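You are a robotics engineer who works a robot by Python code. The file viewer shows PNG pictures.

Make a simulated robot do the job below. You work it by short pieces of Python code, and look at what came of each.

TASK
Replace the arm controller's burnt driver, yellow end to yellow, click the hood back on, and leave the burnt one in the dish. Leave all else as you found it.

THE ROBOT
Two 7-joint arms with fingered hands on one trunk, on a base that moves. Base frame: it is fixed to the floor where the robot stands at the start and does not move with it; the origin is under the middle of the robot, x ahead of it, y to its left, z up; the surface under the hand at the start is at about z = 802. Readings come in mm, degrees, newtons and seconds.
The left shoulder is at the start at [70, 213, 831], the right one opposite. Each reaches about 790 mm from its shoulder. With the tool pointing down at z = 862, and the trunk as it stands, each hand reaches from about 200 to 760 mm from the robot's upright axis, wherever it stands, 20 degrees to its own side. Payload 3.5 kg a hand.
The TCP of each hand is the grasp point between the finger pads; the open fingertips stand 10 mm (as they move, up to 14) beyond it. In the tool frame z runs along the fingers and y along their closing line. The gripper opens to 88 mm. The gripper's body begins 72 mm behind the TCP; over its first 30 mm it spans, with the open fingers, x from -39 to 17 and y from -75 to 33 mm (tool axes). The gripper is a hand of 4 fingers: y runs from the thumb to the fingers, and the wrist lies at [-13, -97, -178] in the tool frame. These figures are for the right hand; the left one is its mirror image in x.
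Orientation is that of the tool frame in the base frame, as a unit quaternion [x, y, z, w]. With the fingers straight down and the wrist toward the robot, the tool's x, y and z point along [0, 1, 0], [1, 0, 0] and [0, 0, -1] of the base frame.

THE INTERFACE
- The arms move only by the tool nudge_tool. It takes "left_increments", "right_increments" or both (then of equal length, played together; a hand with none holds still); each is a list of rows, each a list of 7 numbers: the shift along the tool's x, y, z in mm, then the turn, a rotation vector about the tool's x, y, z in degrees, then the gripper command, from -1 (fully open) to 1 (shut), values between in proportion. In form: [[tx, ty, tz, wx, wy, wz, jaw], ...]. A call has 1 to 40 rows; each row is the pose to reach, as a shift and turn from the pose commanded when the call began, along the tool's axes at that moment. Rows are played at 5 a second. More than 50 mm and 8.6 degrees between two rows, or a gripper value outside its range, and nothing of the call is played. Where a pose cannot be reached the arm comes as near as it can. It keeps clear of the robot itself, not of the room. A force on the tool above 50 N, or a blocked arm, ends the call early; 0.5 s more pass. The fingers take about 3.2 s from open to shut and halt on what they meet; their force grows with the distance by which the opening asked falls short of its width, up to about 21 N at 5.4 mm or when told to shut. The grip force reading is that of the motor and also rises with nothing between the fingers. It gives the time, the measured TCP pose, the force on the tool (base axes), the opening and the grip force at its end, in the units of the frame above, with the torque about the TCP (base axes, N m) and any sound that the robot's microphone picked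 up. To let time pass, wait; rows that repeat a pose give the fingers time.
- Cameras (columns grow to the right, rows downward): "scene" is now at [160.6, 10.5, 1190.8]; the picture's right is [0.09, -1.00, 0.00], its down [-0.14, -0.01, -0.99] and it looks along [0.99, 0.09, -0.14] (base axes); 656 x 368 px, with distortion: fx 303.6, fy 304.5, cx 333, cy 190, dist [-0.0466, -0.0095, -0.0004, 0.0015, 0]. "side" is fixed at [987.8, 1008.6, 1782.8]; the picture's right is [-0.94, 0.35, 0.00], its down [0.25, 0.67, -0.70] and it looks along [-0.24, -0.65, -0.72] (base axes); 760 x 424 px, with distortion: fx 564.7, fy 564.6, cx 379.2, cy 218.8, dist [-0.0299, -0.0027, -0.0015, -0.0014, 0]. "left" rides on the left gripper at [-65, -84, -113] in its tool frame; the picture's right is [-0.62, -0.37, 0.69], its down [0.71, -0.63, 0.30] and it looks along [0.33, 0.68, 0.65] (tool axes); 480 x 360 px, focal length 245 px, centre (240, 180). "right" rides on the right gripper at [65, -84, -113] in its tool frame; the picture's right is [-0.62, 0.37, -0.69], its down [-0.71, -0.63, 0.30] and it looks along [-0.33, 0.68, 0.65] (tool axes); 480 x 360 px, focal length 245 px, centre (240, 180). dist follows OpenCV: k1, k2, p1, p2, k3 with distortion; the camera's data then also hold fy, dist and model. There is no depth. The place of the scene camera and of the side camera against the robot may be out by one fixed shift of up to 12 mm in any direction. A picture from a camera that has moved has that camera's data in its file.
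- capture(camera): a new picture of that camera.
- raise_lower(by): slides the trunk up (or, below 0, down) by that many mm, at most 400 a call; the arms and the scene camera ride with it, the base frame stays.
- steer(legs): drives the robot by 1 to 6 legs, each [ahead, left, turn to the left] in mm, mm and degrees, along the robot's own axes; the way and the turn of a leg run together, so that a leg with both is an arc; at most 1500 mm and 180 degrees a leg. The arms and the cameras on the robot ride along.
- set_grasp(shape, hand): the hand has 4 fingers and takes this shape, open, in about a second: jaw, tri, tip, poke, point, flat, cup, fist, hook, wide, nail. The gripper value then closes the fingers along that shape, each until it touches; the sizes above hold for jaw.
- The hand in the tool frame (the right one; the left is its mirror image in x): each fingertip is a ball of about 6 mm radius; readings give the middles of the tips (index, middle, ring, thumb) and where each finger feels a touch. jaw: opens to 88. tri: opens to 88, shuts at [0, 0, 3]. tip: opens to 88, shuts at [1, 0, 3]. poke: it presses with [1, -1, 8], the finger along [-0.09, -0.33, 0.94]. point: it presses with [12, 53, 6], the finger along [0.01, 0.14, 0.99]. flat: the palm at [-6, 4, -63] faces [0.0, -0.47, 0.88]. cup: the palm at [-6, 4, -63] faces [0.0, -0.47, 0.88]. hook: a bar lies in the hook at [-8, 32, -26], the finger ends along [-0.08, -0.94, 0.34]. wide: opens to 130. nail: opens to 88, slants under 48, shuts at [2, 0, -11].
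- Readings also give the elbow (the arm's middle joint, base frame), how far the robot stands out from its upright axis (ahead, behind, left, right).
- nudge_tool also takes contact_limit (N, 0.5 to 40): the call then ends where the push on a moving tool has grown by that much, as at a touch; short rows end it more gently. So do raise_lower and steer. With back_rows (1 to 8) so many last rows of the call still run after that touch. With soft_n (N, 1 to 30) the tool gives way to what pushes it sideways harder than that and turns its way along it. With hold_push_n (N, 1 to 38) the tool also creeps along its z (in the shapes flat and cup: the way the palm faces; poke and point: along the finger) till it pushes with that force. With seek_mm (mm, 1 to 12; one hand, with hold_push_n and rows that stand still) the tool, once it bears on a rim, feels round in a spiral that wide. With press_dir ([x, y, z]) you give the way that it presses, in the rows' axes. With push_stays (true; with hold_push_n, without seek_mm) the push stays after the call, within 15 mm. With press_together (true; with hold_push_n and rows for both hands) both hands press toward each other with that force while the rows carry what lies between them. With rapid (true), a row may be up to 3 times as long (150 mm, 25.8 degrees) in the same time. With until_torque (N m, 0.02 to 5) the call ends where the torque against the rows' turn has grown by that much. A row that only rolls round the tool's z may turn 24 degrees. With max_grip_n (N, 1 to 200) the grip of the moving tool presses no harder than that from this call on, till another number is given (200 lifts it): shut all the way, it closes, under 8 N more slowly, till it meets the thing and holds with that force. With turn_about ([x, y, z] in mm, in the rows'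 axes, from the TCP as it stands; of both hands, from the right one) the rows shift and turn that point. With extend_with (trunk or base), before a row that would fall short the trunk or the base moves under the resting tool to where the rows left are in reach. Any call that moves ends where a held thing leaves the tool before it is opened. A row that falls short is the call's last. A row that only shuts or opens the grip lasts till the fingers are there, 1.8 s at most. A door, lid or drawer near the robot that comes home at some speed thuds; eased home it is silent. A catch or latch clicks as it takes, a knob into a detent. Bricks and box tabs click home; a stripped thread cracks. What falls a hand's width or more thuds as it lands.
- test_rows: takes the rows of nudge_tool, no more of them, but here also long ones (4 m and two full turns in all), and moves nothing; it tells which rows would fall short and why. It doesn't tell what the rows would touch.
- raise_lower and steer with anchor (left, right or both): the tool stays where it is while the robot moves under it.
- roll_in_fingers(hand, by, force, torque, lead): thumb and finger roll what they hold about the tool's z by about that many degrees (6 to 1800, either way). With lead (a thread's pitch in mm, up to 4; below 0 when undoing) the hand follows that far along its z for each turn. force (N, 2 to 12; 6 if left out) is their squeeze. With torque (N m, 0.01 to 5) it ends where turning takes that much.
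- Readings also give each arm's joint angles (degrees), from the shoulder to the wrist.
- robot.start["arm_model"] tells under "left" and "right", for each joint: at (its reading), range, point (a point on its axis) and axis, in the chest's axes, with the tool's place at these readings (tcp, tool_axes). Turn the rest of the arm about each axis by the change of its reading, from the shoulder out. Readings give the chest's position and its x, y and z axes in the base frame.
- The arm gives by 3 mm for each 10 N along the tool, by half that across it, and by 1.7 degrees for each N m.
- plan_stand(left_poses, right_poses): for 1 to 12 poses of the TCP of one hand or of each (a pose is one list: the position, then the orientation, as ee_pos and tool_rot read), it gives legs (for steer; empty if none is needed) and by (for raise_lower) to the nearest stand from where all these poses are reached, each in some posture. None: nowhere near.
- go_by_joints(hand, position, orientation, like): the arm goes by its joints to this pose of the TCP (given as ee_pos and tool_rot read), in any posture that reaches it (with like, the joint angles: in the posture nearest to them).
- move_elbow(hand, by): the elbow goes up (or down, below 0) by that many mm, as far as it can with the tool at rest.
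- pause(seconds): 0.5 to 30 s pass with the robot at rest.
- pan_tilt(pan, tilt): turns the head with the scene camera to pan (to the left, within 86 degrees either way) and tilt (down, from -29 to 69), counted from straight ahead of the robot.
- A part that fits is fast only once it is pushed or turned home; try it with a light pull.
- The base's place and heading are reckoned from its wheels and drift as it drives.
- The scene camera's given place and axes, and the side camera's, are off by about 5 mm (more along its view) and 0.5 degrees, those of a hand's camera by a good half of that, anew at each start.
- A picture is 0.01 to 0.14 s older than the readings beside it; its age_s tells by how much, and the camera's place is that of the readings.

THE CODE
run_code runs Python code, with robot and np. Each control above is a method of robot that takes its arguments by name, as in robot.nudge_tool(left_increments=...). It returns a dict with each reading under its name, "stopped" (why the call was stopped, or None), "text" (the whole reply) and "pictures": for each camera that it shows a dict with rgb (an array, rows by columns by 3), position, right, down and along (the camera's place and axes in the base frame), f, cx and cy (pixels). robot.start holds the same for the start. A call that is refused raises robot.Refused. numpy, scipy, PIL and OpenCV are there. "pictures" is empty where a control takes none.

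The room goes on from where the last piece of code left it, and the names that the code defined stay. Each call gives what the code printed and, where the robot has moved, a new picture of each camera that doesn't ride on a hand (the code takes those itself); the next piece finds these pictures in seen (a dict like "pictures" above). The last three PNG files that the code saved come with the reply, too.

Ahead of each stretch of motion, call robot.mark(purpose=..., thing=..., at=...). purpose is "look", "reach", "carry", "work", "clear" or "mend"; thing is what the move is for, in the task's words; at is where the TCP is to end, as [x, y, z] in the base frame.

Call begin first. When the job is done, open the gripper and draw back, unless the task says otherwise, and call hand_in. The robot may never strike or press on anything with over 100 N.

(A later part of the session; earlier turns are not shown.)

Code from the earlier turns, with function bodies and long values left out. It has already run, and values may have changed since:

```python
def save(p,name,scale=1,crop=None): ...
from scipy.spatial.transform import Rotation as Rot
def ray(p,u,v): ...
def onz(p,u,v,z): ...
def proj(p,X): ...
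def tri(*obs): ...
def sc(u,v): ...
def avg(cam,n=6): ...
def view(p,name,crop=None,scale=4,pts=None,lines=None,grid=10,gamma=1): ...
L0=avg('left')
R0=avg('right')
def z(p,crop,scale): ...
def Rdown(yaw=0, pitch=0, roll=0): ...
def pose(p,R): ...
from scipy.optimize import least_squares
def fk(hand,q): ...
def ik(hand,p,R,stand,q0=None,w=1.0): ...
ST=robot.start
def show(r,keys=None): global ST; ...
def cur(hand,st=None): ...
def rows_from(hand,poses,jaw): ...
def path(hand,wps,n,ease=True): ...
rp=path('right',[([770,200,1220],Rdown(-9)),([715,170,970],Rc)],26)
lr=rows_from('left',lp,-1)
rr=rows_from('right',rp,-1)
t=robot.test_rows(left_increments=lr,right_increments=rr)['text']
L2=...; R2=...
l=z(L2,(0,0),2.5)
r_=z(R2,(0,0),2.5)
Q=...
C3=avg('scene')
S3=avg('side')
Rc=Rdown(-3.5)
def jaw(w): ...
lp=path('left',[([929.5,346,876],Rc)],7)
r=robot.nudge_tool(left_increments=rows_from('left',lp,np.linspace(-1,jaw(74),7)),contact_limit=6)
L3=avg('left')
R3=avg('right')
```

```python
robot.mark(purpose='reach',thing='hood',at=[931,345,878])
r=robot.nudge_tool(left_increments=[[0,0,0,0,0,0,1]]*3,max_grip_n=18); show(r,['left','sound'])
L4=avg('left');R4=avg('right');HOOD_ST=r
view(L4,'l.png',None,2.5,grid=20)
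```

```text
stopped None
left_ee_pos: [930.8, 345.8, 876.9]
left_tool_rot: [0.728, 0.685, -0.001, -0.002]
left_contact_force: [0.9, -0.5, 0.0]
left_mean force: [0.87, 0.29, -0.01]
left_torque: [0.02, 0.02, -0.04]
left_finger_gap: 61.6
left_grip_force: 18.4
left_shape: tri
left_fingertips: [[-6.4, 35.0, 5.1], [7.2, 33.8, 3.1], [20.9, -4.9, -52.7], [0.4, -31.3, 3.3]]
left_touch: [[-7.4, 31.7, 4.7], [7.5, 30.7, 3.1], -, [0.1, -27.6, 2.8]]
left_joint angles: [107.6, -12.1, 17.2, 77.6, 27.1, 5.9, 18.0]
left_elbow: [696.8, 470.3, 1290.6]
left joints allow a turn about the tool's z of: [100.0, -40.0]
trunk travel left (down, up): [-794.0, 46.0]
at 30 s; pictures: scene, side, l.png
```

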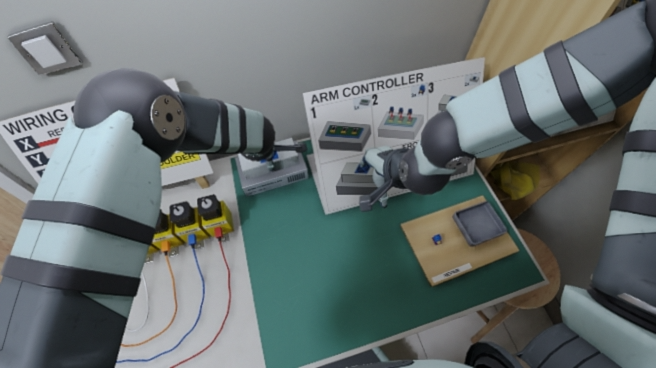

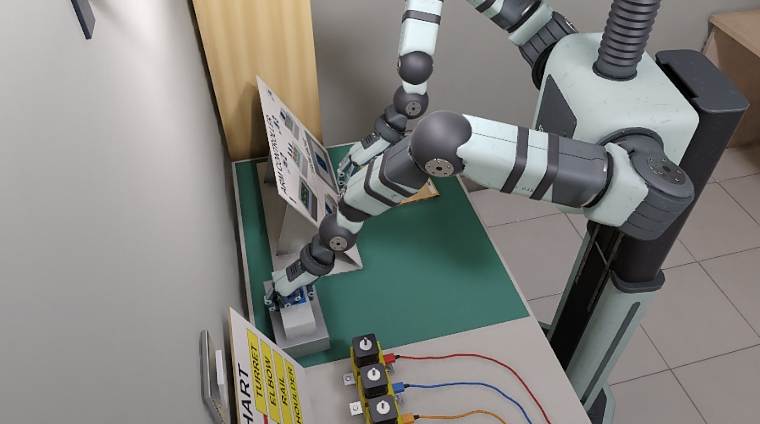

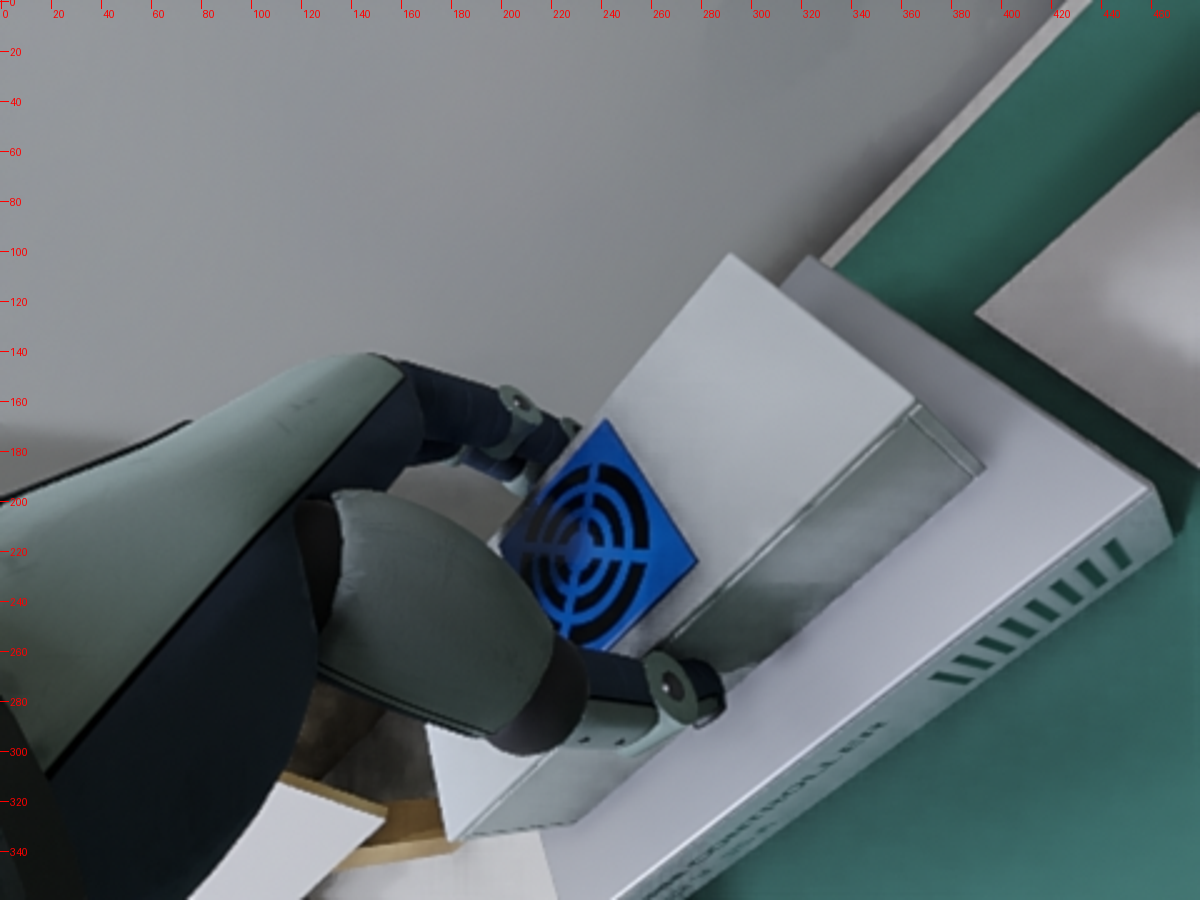

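```python
HP,HR=cur('left')
robot.mark(purpose='work',thing='hood',at=list(HP+[0,0,16]))
r=robot.nudge_tool(left_increments=rows_from('left',[(HP+[0,0,d],HR) for d in (1.5,3,5,7,10,13,16)],1)); show(r,['left','sound'])
L5=avg('left');R5=avg('right')
view(L5,'l.png',None,2.5,grid=20);view(R5,'r.png',(60,0,260,120),5,grid=20)
```

```text
stopped None
left_ee_pos: [929.5, 345.3, 892.5]
left_tool_rot: [0.726, 0.687, 0.001, 0.002]
left_contact_force: [0.0, -0.1, -1.0]
left_torque: [0.02, -0.02, -0.04]
left_finger_gap: 61.6
left_grip_force: 17.8
left_shape: tri
left_fingertips: [[-6.4, 35.0, 5.1], [7.0, 32.7, 2.8], [21.3, -3.5, -53.5], [-0.8, -31.7, 2.9]]
left_touch: [[-6.6, 30.9, 3.9], [7.6, 29.7, 3.0], -, [-0.3, -26.4, 2.9]]
left_joint angles: [110.4, -11.9, 18.0, 79.8, 27.8, 5.5, 18.8]
left_elbow: [693.0, 472.2, 1306.4]
left joints allow a turn about the tool's z of: [100.0, -40.0]
trunk travel left (down, up): [-794.0, 46.0]
at 31 s; pictures: scene, side, l.png, r.png
```

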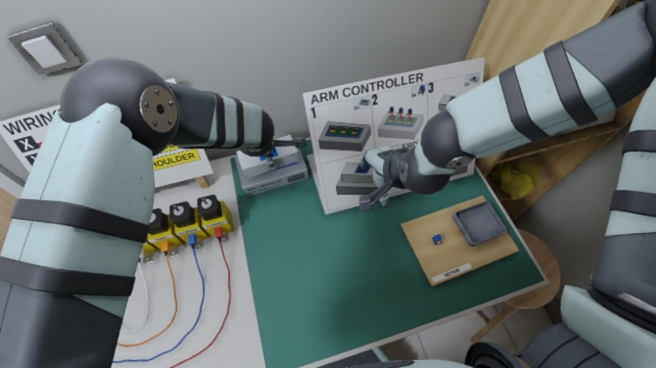

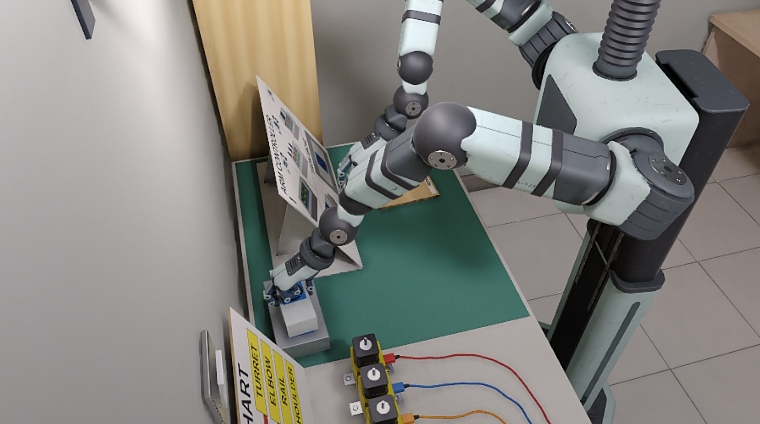

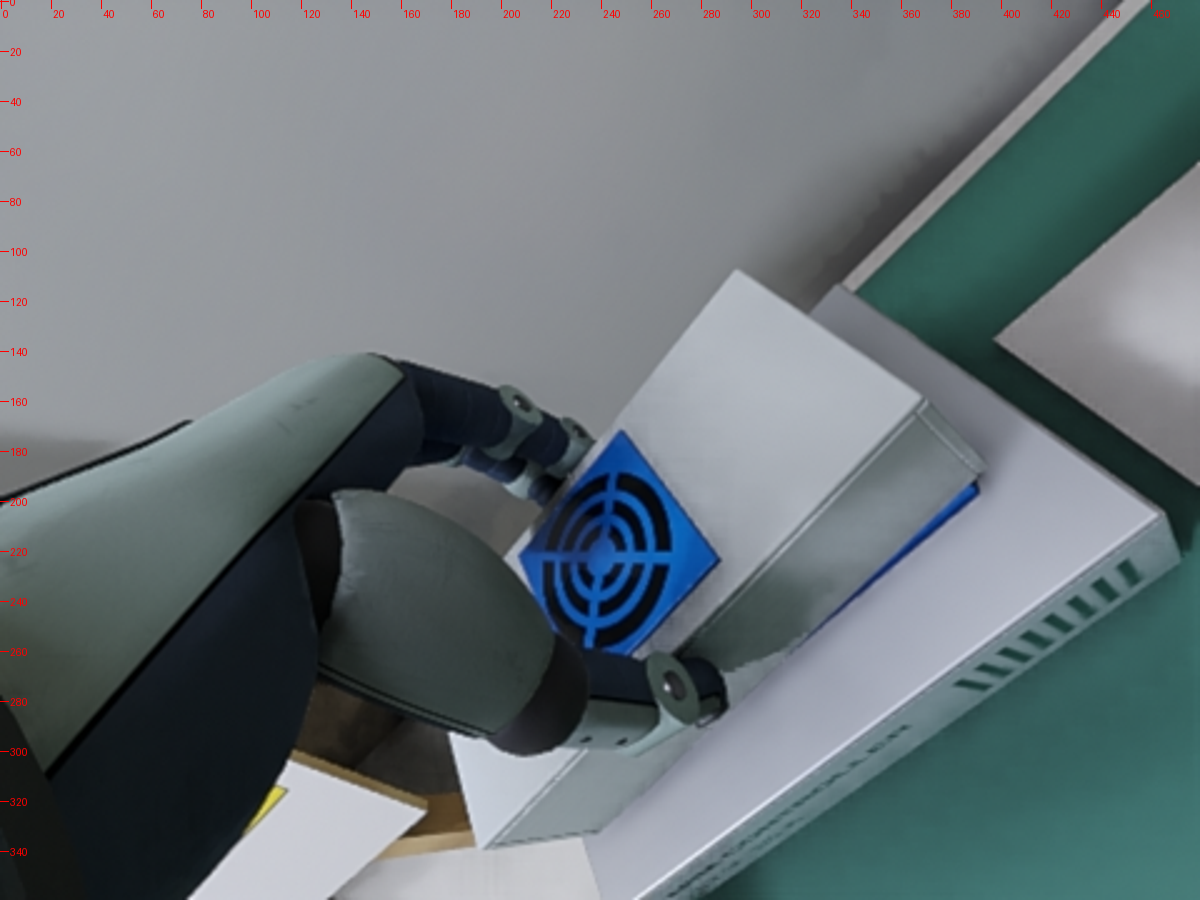

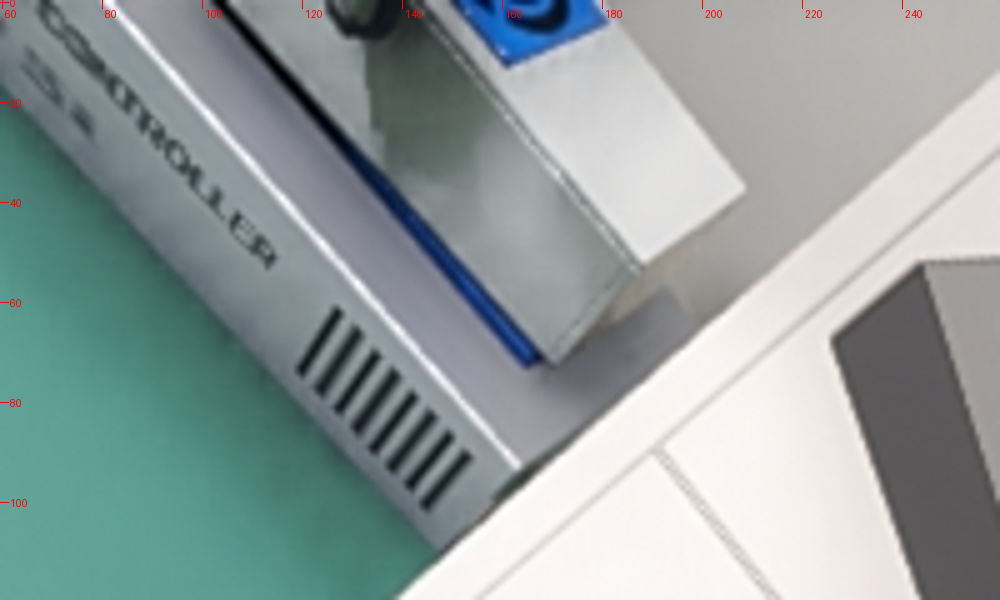

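```python
l2=z(L2,(0,0),2.5);l4=z(L4,(0,0),2.5);l5=z(L5,(0,0),2.5)
# hood frame: origin top centre, x away, y left
def hoodpts(W,Ln,H,F,fh):
    return dict(fr=[W/2,-Ln/2,0],nr=[-W/2,-Ln/2,0],nl=[-W/2,Ln/2,0],fl=[W/2,Ln/2,0],nrb=[-W/2,-Ln/2,-H],nlb=[-W/2,Ln/2,-H],frb=[W/2,-Ln/2,-H],flb=[W/2,Ln/2,-H],f1=[F/2,-F/2,fh],f2=[-F/2,-F/2,fh],f3=[-F/2,F/2,fh],f4=[F/2,F/2,fh])
obs=[('fr',l2(825,316)),('nr',l2(1000,452)),('nl',l2(587,808)),('nrb',l2(1043,498)),('f1',l2(714,453)),('f2',l2(811,576)),('f3',l2(682,688)),('f4',l2(614,559)),
('fr',l4(730,253)),('nr',l4(917,402)),('nl',l4(451,841)),('nrb',l4(987,467)),('nlb',l4(578,822)),('f1',l4(606,419)),('f2',l4(697,561)),('f4',l4(499,546))]
def f(x):
    M=hoodpts(*x[4:9]);Rm=Rot.from_euler('z',x[3],degrees=True).as_matrix()
    return np.concatenate([proj(o[0],x[:3]+Rm@M[k])[0]-o[1:] for k,o in obs]+[[x[2]-890.0]])
s_=least_squares(f,[930,346,890,-3.5,58,140,40,47,0.5]);print(s_.x,np.abs(s_.fun).max()); HX=s_.x;HM=hoodpts(*HX[4:9])
def pnp(M,obs,x0):
    def f(x):
        Rm=Rot.from_euler('xyz',x[3:6],degrees=True).as_matrix()
        return np.concatenate([proj(o[0],x[:3]+Rm@np.array(M[k]))[0]-o[1:] for k,o in obs])
    s_=least_squares(f,x0); return s_.x,np.abs(s_.fun).max()
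print(pnp(HM,obs[8:],[930,346,890,0,0,-3.5]))
o5=[('fr',l5(737,269)),('nr',l5(924,397)),('nl',l5(483,848)),('nrb',l5(987,471)),('nlb',l5(600,831)),('f1',l5(621,430)),('f2',l5(719,560)),('f4',l5(519,556))]
print(pnp(HM,o5,[930,346,890,0,0,-3.5]))
```

```text
[928.43 344.74 892.12  -3.38  57.45 139.49  40.38  45.85   2.39] 2.772217955778757
(array([928.86, 344.35, 892.83,  -0.4 ,  -0.39,  -3.55]), np.float64(0.9873583352150774))
(array([928.89, 345.28, 902.03,   0.12,  -0.32,  -0.15]), np.float64(1.6954290781808652))
at 31 s; pictures: none, as the robot has not moved
```

```python
p0,R_=cur('left')
lp=path('left',[(p0+[0,0,25],R_),(p0+[0,0,55],R_),([890,420,1010],Rdown(-6)),([795,615,1030],Rdown(-10))],20)
lr=rows_from('left',lp,1)
t=robot.test_rows(left_increments=lr)['text'];print(t)
if 'every row' in t:
    robot.mark(purpose='carry',thing='hood',at=[795,615,1030])
    r=robot.nudge_tool(left_increments=lr); show(r,['left','sound','lean'])
    L6=avg('left');R6=avg('right');S6=avg('side');C6=avg('scene')
    view(S6,'s.png',(250,255,350,370),9);view(C6,'c.png',(225,120,325,205),10);view(R6,'r.png',(60,0,260,120),5,grid=20)
```

```text
every row is in reach
left fingertips at the last pose, as now bent (base frame): [[829.0, 603.0, 1026.0], [829.0, 617.0, 1028.0], [795.0, 637.0, 1085.0], [765.0, 620.0, 1028.0]]
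stopped None
left_ee_pos: [796.9, 615.4, 1029.8]
left_tool_rot: [0.766, 0.643, -0.002, -0.001]
left_contact_force: [0.1, 0.1, -0.2]
left_torque: [0.01, -0.02, -0.01]
left_finger_gap: 61.6
left_grip_force: 18.1
left_shape: tri
left_fingertips: [[-6.4, 35.0, 5.1], [7.0, 32.7, 2.8], [20.8, -2.7, -54.8], [0.1, -30.8, 1.8]]
left_touch: [[-7.2, 31.0, 4.3], [6.8, 30.1, 3.0], -, [-0.1, -27.4, 3.1]]
left_joint angles: [163.2, 30.4, -11.8, 139.0, 10.3, 19.2, -24.3]
left_elbow: [582.1, 733.3, 1462.8]
left joints allow a turn about the tool's z of: [200.0, -230.0]
trunk travel left (down, up): [-794.0, 46.0]
at 36 s; pictures: scene, side, s.png, c.png, r.png
```

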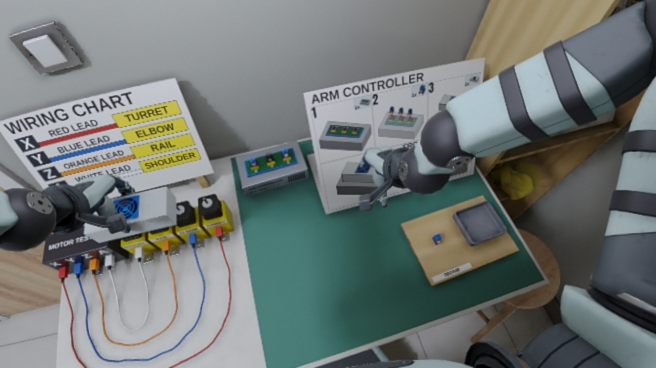

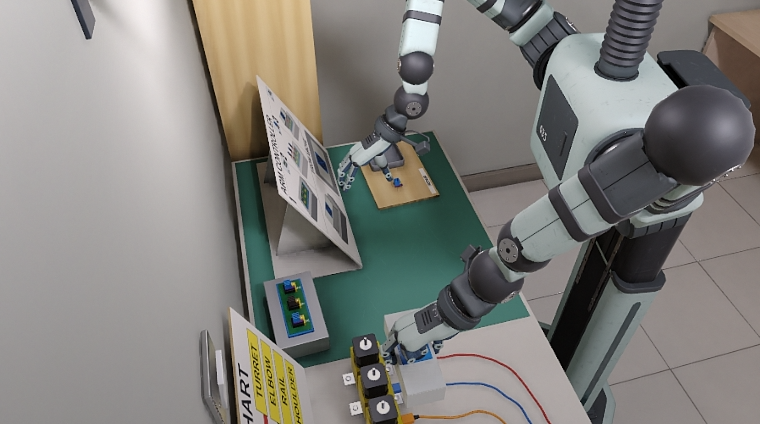

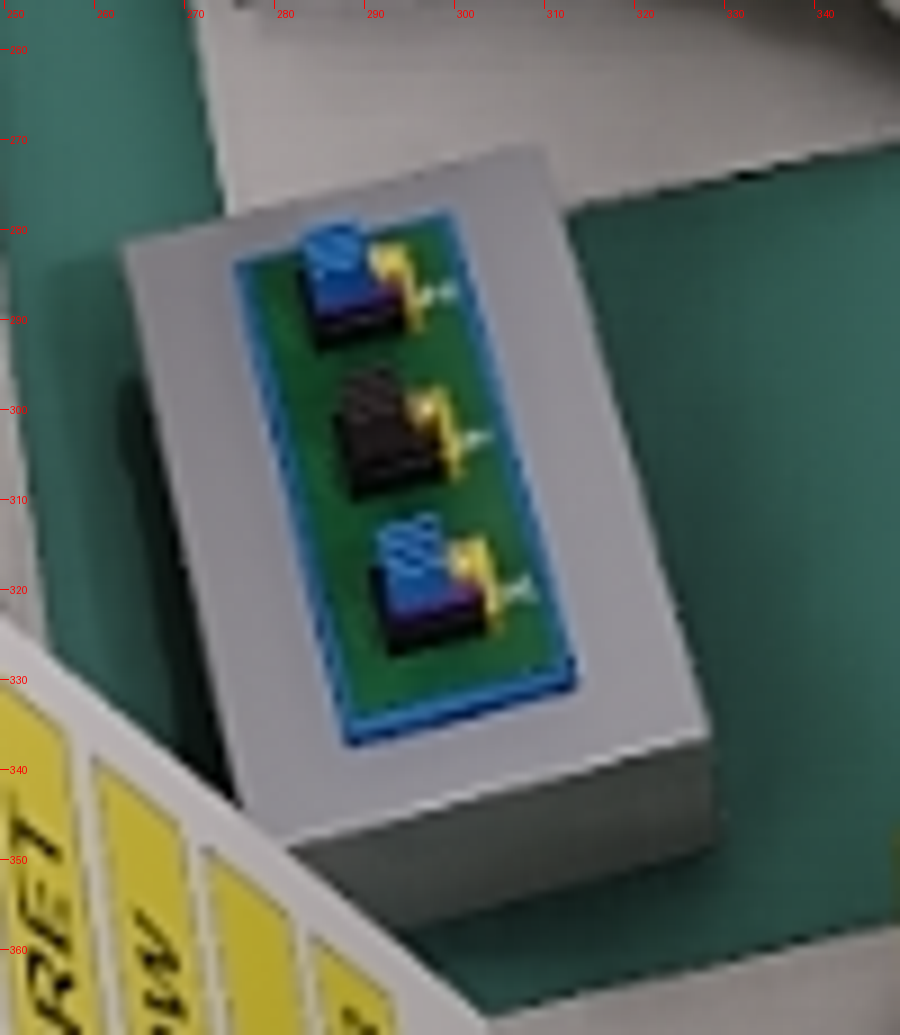

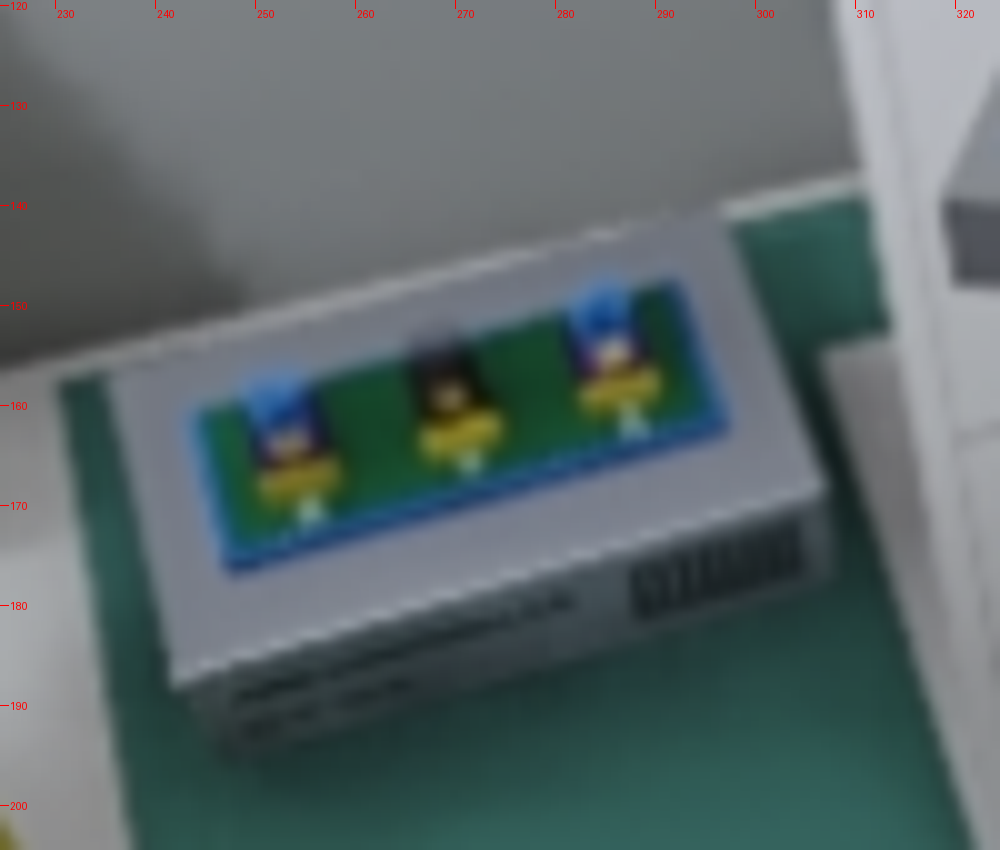

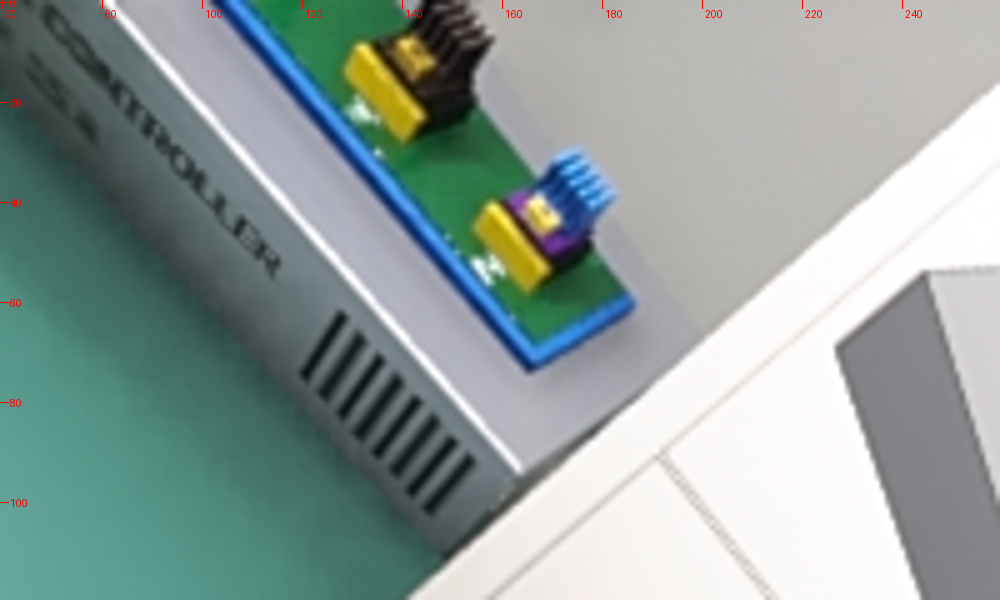

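```python
robot.mark(purpose='reach',thing='burnt driver',at=[932,345,880])
r=robot.set_grasp(shape='tip',hand='right'); show(r,['right_f','right_ee'])
rp=path('right',[([762,298,965],Rc),([865,343,945],Rc),([931,345,908],Rc)],16)
rr=rows_from('right',rp,np.linspace(-1,jaw(44),16))
t=robot.test_rows(right_increments=rr)['text'];print(t)
if 'every row' in t:
    r=robot.nudge_tool(right_increments=rr); show(r,['right','sound','lean','left_touch'])
    R7=avg('right',10);ST7=r
    view(R7,'r.png',None,2.5,grid=20);view(R7,'r2.png',(140,170,280,290),8,grid=10)
```

```text
stopped None
right_ee_pos: [715.0, 170.4, 968.5]
right_finger_gap: 86.0
right_fingertips: [[0.4, 47.9, 2.2], [-8.3, -3.1, -35.1], [-20.8, -5.9, -44.5], [0.0, -49.3, 1.5]]
every row is in reach
right fingertips at the last pose, as now bent (base frame): [[977.0, 343.0, 908.0], [926.0, 337.0, 945.0], [922.0, 325.0, 954.0], [879.0, 348.0, 909.0]]
stopped None
left_touch: [[-6.8, 30.9, 4.0], [7.9, 30.1, 2.9], -, [0.5, -26.9, 3.3]]
right_ee_pos: [929.1, 343.5, 909.9]
right_tool_rot: [0.726, 0.687, 0.002, 0.001]
right_contact_force: [-0.2, -0.5, 0.3]
right_torque: [0.0, -0.05, -0.01]
right_finger_gap: 44.2
right_grip_force: 0.0
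right_shape: tip
right_fingertips: [[0.8, 28.6, 3.0], [-8.6, -3.1, -40.2], [-21.4, -6.3, -46.3], [0.1, -29.1, 2.5]]
right_joint angles: [101.2, -16.9, 39.4, 59.2, 34.9, 1.8, -12.9]
right_elbow: [627.2, 227.7, 1262.0]
right joints allow a turn about the tool's z of: [20.0, -70.0]
at 41 s; pictures: scene, side, r.png, r2.png
```

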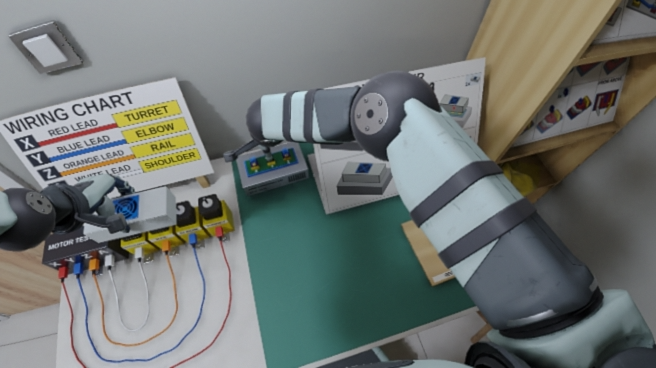

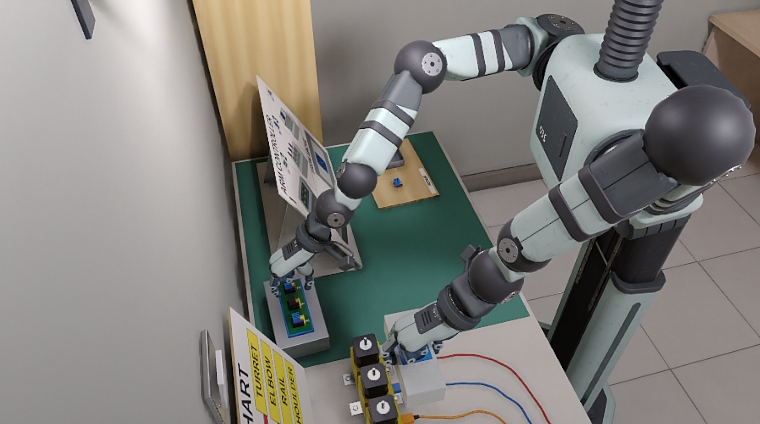

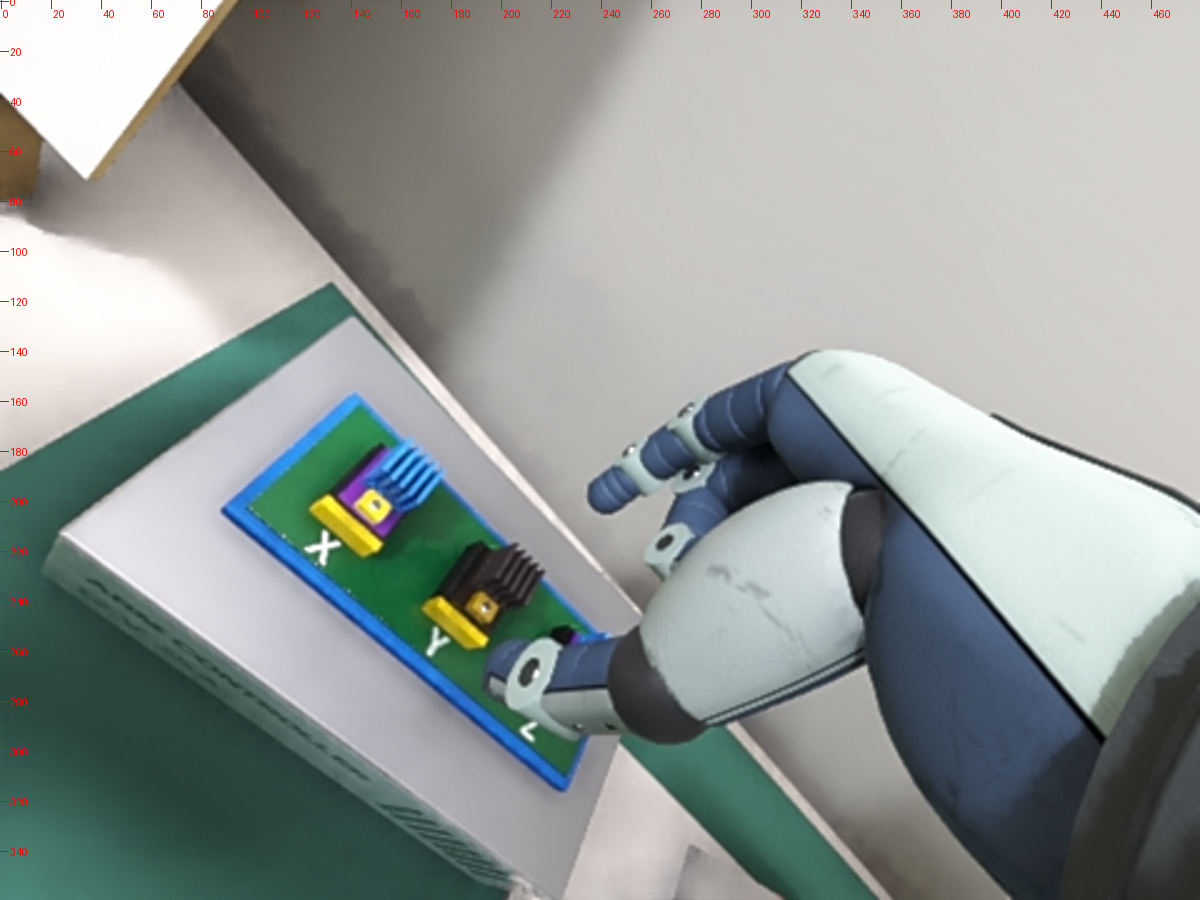

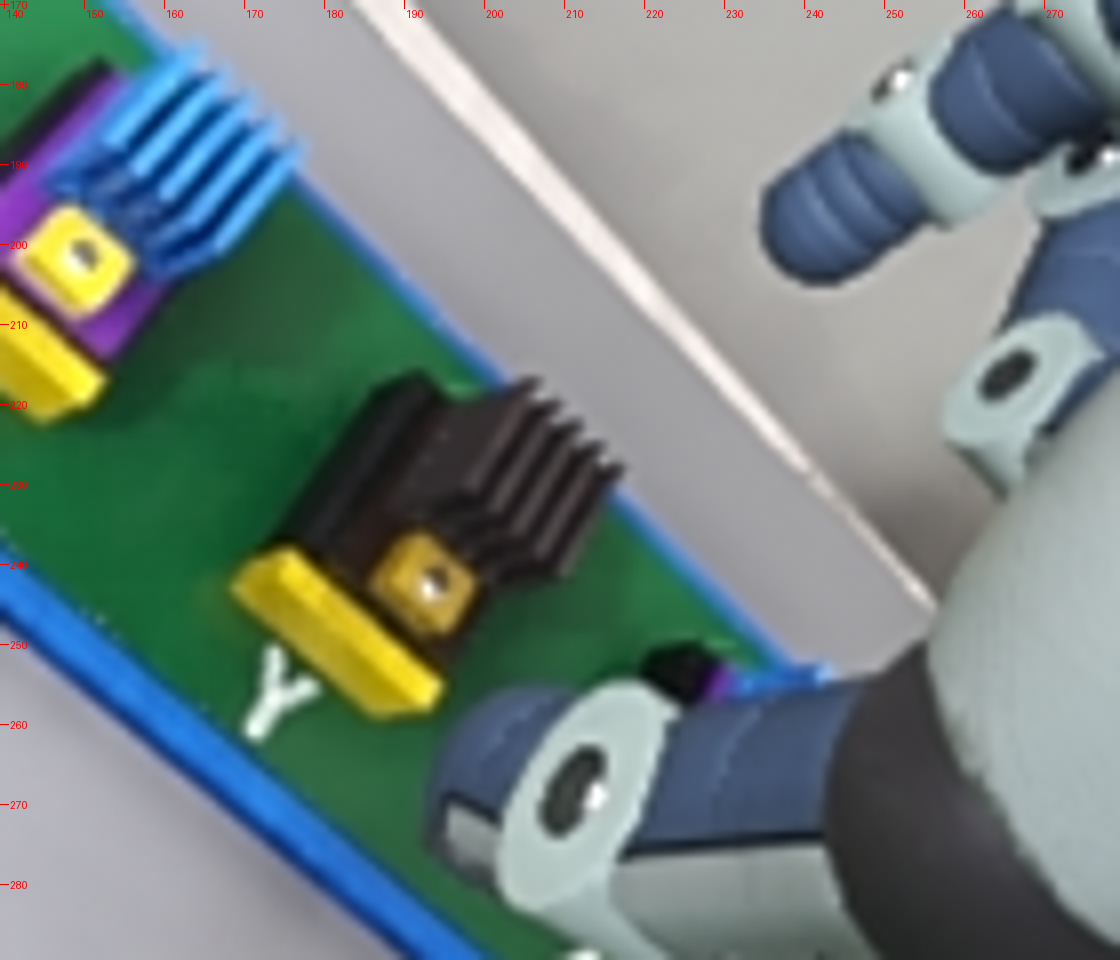

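```python
def tips(st,hand='right'):
    p,R=cur(hand,st); return np.array([p+R@np.array(t) for t in st[hand+'_fingertips']])
print(proj(R7,tips(ST7)))
view(R7,'r.png',(118,165,188,230),15,grid=5)
view(R7,'r2.png',(162,205,227,270),15,grid=5,gamma=0.55)
view(R6,'r3.png',(122,0,192,65),15,grid=5,gamma=0.7)
```

```text
[[242.08 196.43]
 [289.84 229.09]
 [312.48 248.38]
 [204.85 269.11]]
at 41 s; pictures: r.png, r2.png, r3.png
```

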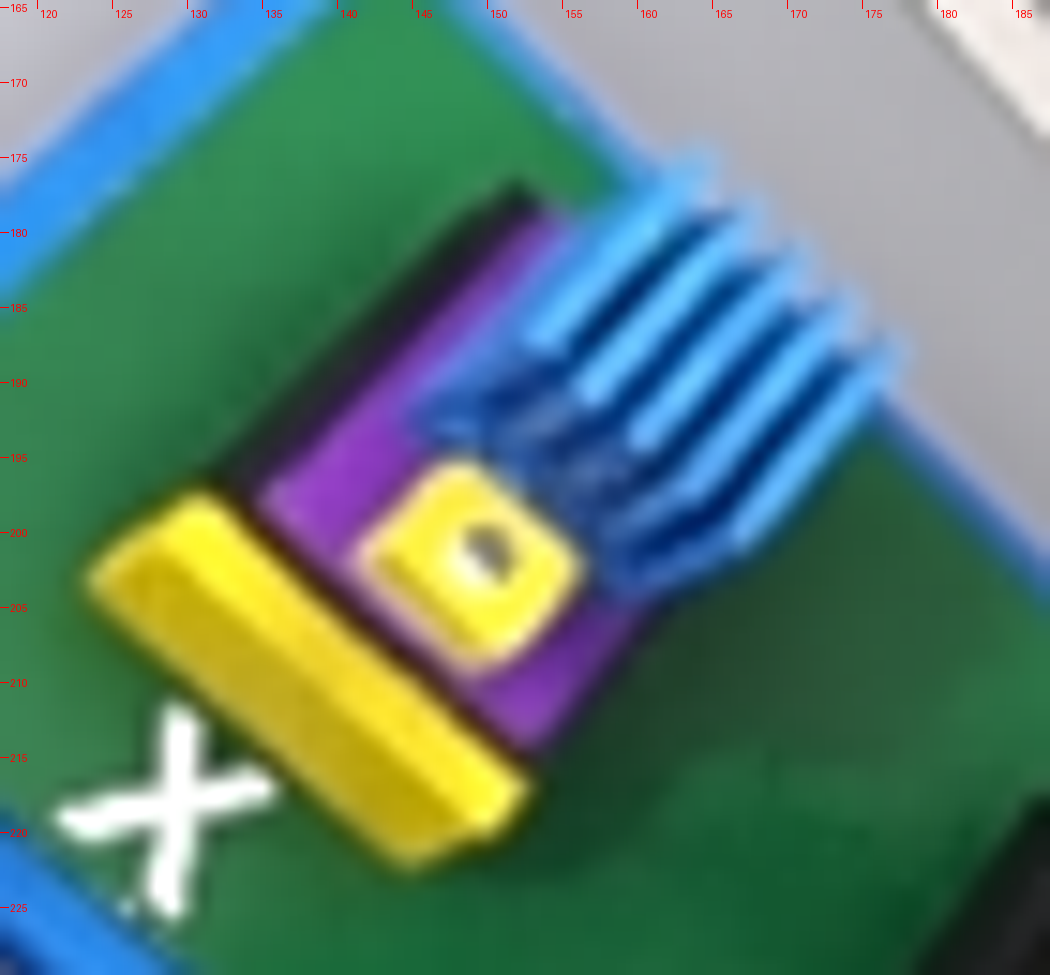

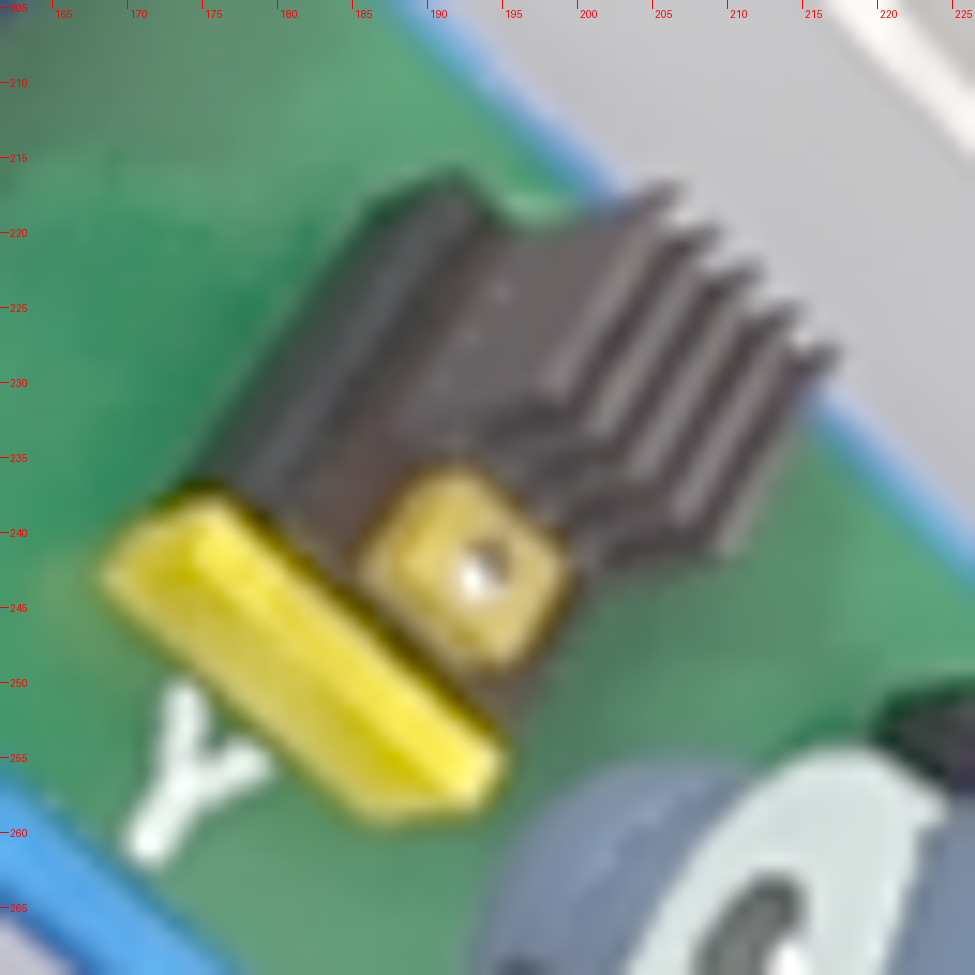

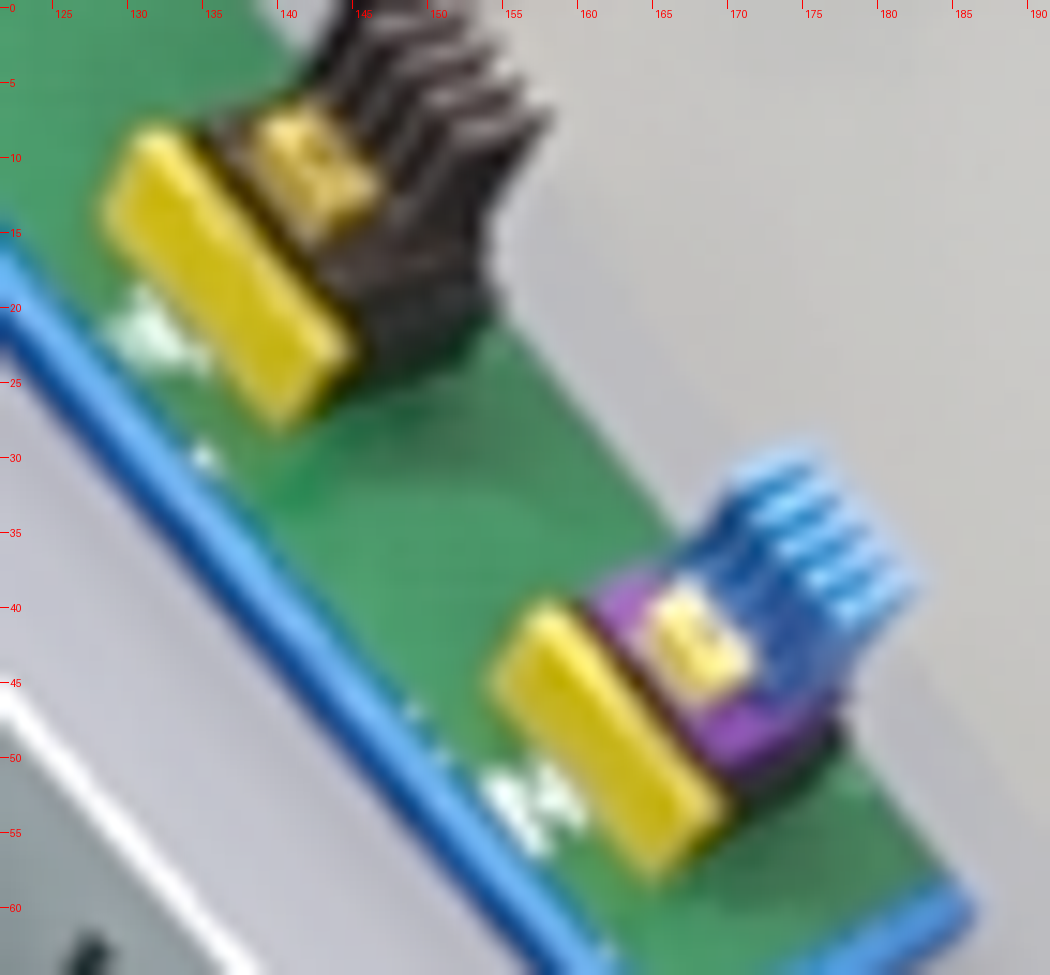

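```python
a_=z(R7,(118,165),15);b_=z(R7,(162,205),15);c_=z(R6,(122,0),15);g7=z(R7,(0,0),2.5);g6=z(R6,(60,0),5)
def drv(d):
    Lp,Wp,ha,hb,Wh,Hh,xp,hp,yc,yd,Wy,zt,zb=d
    return dict(p_nl=[-Lp/2,Wp/2,0],p_nr=[-Lp/2,-Wp/2,0],p_fl=[Lp/2,Wp/2,0],p_fr=[Lp/2,-Wp/2,0],
      h_nl=[ha,Wh/2,Hh],h_nr=[ha,-Wh/2,Hh],h_fl=[hb,Wh/2,Hh],h_fr=[hb,-Wh/2,Hh],h_nlb=[ha,Wh/2,0],h_nrb=[ha,-Wh/2,0],h_flb=[hb,Wh/2,0],pot=[xp,0,hp],
      y_fl=[yd,Wy/2,zt],y_fr=[yd,-Wy/2,zt],y_nr=[yc,-Wy/2,zt],y_nl=[yc,Wy/2,zt],y_nlb=[yc,Wy/2,zb],y_nrb=[yc,-Wy/2,zb])
ob=[(1,'p_nl',a_(257,497)),(1,'p_nr',a_(540,742)),(1,'p_fl',a_(552,205)),(1,'h_nl',a_(520,337)),(1,'h_nr',a_(748,555)),(1,'h_fl',a_(700,143)),(1,'h_fr',a_(910,350)),(1,'h_nlb',a_(405,415)),(1,'h_nrb',a_(625,608)),(1,'pot',a_(487,553)),
(1,'y_fl',a_(200,487)),(1,'y_fr',a_(536,788)),(1,'y_nr',a_(492,840)),(1,'y_nlb',a_(80,582)),(1,'y_nrb',a_(410,872)),
(0,'h_nl',b_(540,385)),(0,'h_nr',b_(735,560)),(0,'h_fl',b_(672,180)),(0,'h_fr',b_(845,352)),(0,'pot',b_(483,565)),(0,'y_fl',b_(217,490)),(0,'y_fr',b_(510,757)),(0,'y_nr',b_(478,812)),(0,'y_nlb',b_(95,577)),(0,'y_nrb',b_(372,828)),
(0,'h_fr',c_(558,115)),(0,'y_nlb',c_(95,215)),(0,'y_nrb',c_(280,432)),(0,'y_fr',c_(360,350)),(0,'pot',c_(322,150)),
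(-1,'y_nlb',c_(485,685)),(-1,'y_nrb',c_(655,885)),(-1,'y_fr',c_(730,805)),(-1,'h_fr',c_(925,585)),(-1,'h_fl',c_(805,440)),(-1,'h_nl',c_(728,480)),(-1,'h_nr',c_(852,630)),(-1,'p_nl',c_(585,597)),(-1,'p_nr',c_(725,762))]
rim=[([-1,1],g7(226,506)),([1,1],g7(356,392)),([-1,-1],g7(568,790)),([-1,-1],g6(535,362)),([1,-1],g6(636,302))]
def f(x):
    M=drv(x[5:18]);Rm=Rot.from_euler('z',x[3],degrees=True).as_matrix()
    e=[proj(o[0],x[:3]+Rm@(np.array(M[k])+[0,i*x[4],0]))[0]-o[1:]-(x[22:24] if o[0] is R6 else 0) for i,k,o in ob]
    e+=[proj(o[0],x[:3]+Rm@np.array([s[0]*x[18]/2+x[21],s[1]*x[19]/2,x[20]]))[0]-o[1:]-(x[22:24] if o[0] is R6 else 0) for s,o in rim]
    return np.concatenate(e+[0.3*x[22:24]])
s_=least_squares(f,[929,345,862,-3.4,42,20.3,15.2,-3,9,13,14,-7,3,-14,-11,20,-2,-10,54,136,-10,0,0,0])
BX=s_.x;print(BX[:5],BX[5:18],BX[18:],np.abs(s_.fun).max(),np.std(s_.fun)); DM=drv(BX[5:18])
Rb=Rot.from_euler('z',BX[3],degrees=True).as_matrix()
print('sink top centre',BX[:3]+Rb@[(BX[7]+BX[8])/2,0,BX[10]])
```

```text
[932.55 341.42 868.86  -3.12  42.27] [ 20.37  16.03  -2.82  10.06  13.23  12.09  -6.85   3.54 -12.31  -9.13
  19.88  -4.71 -13.45] [ 50.42 132.92 -15.62   0.91  -0.2    0.89] 0.7654265242186986 0.29228333403783674
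sink top centre [936.16 341.22 880.95]
at 41 s; pictures: none, as the robot has not moved
```

```python
import re,json
rng=np.random.default_rng(0)
def cmdpose(hand,n=8):
    T=np.array(ST[hand+'_fingertips']);A=[];B=[]
    for i in range(n):
        d=rng.uniform(-1,1,3)+ (np.array([[1,1,1],[-1,-1,1],[1,-1,-1],[-1,1,-1]][i%4])*(120 if i<4 else -120))
        t=robot.test_rows(**{hand+'_increments':[[float(a) for a in d]+[0,0,0,0]]})['text']
        m=re.search(hand+r' fingertips at the last pose.*?: (\[\[.*\]\])',t)
        B+=json.loads(m.group(1));A+=list(T+d)
    A=np.array(A);B=np.array(B)
    R,_=Rot.align_vectors(B-B.mean(0),A-A.mean(0));R=R.as_matrix()
    p=B.mean(0)-R@A.mean(0)
    return p,R,float(np.std(A@R.T+p-B))
def eul(R): return Rot.from_matrix(R@Rdown().T).as_euler('xyz',degrees=True)
import time;t0=time.time()
p,R,e=cmdpose('right');print(p,eul(R),e,time.time()-t0);print(cur('right')[0],eul(cur('right')[1]))
p,R,e=cmdpose('left');print(p,eul(R),e);print(cur('left')[0],eul(cur('left')[1]))
```

```text
[929.13 345.4  909.92] [ 0.17 -0.17 -3.2 ] 0.47812362623435 1.4731783866882324
[929.1 343.5 909.9] [ 0.09 -0.24 -3.16]
[ 795.56  615.53 1030.58] [  0.01   0.11 -10.03] 0.4630020739651425
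[ 796.1  617.3 1031.4] [-0.1   0.24 -9.98]
at 41 s; pictures: scene, side
```

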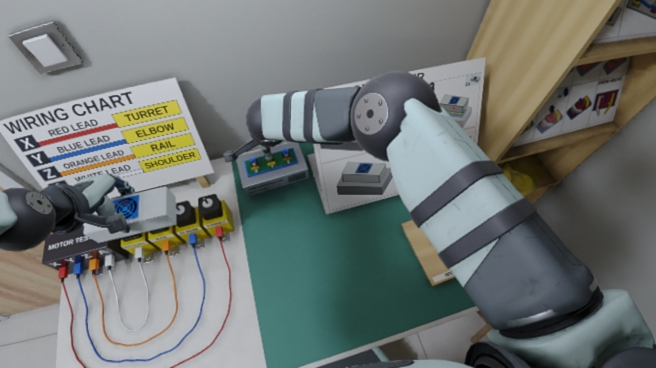

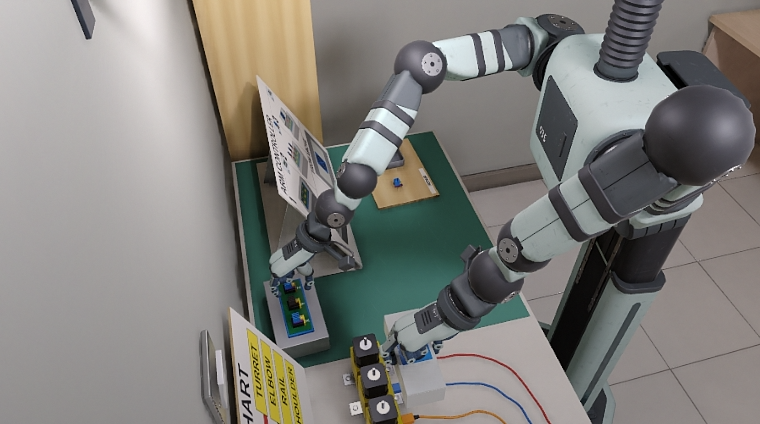

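```python
for nm,p_,st,h in [('R0',R0,robot.start,'right'),('R7',R7,ST7,'right'),('L0',L0,robot.start,'left'),('L4',L4,HOOD_ST,'left')]:
    p,R=cur(h,st); print(nm,R.T@(p_['position']-p),np.round(R.T@p_['right'],4).tolist(),np.round(R.T@p_['along'],4).tolist())
print([q['position'] for q in (R2,R3,R4,R5,R6)])
L7=avg('left');print(L6['position'],L7['position'])
for h,p_ in (('right',R7),('left',L7)):
    p,R,e=cmdpose(h);print(R.T@(p_['position']-p),np.round(R.T@p_['right'],4).tolist(),np.round(R.T@p_['along'],4).tolist())
print(np.abs(L7['rgb'].astype(float)-L6['rgb']).mean())
view(L7,'l.png',None,2.5,grid=20)
```

```text
R0 [  65.14  -84.96 -112.47] [-0.6204, 0.3683, -0.6924] [-0.324, 0.6836, 0.654]
R7 [  65.81  -82.28 -112.25] [-0.6204, 0.3689, -0.6922] [-0.3243, 0.6829, 0.6546]
L0 [ -64.12  -85.4  -112.32] [-0.6189, -0.369, 0.6933] [0.3259, 0.6825, 0.6543]
L4 [ -65.79  -84.53 -113.32] [-0.6191, -0.37, 0.6927] [0.3227, 0.6842, 0.654]
[array([ 636.4,  238.3, 1083.9]), array([ 636.2,  238.5, 1083.4]), array([ 636.2,  238.6, 1083.5]), array([ 636.1,  238.5, 1083.4]), array([ 635.2,  239. , 1083.7])]
[ 702.2  567.6 1145.5] [ 702.6  568.1 1145.9]
[  63.99  -82.42 -112.33] [-0.6194, 0.3683, -0.6934] [-0.3247, 0.684, 0.6533]
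[ -62.85  -83.55 -115.32] [-0.6228, -0.3678, 0.6904] [0.3233, 0.6827, 0.6554]
6.0079513888888885
at 41 s; pictures: scene, side, l.png
```

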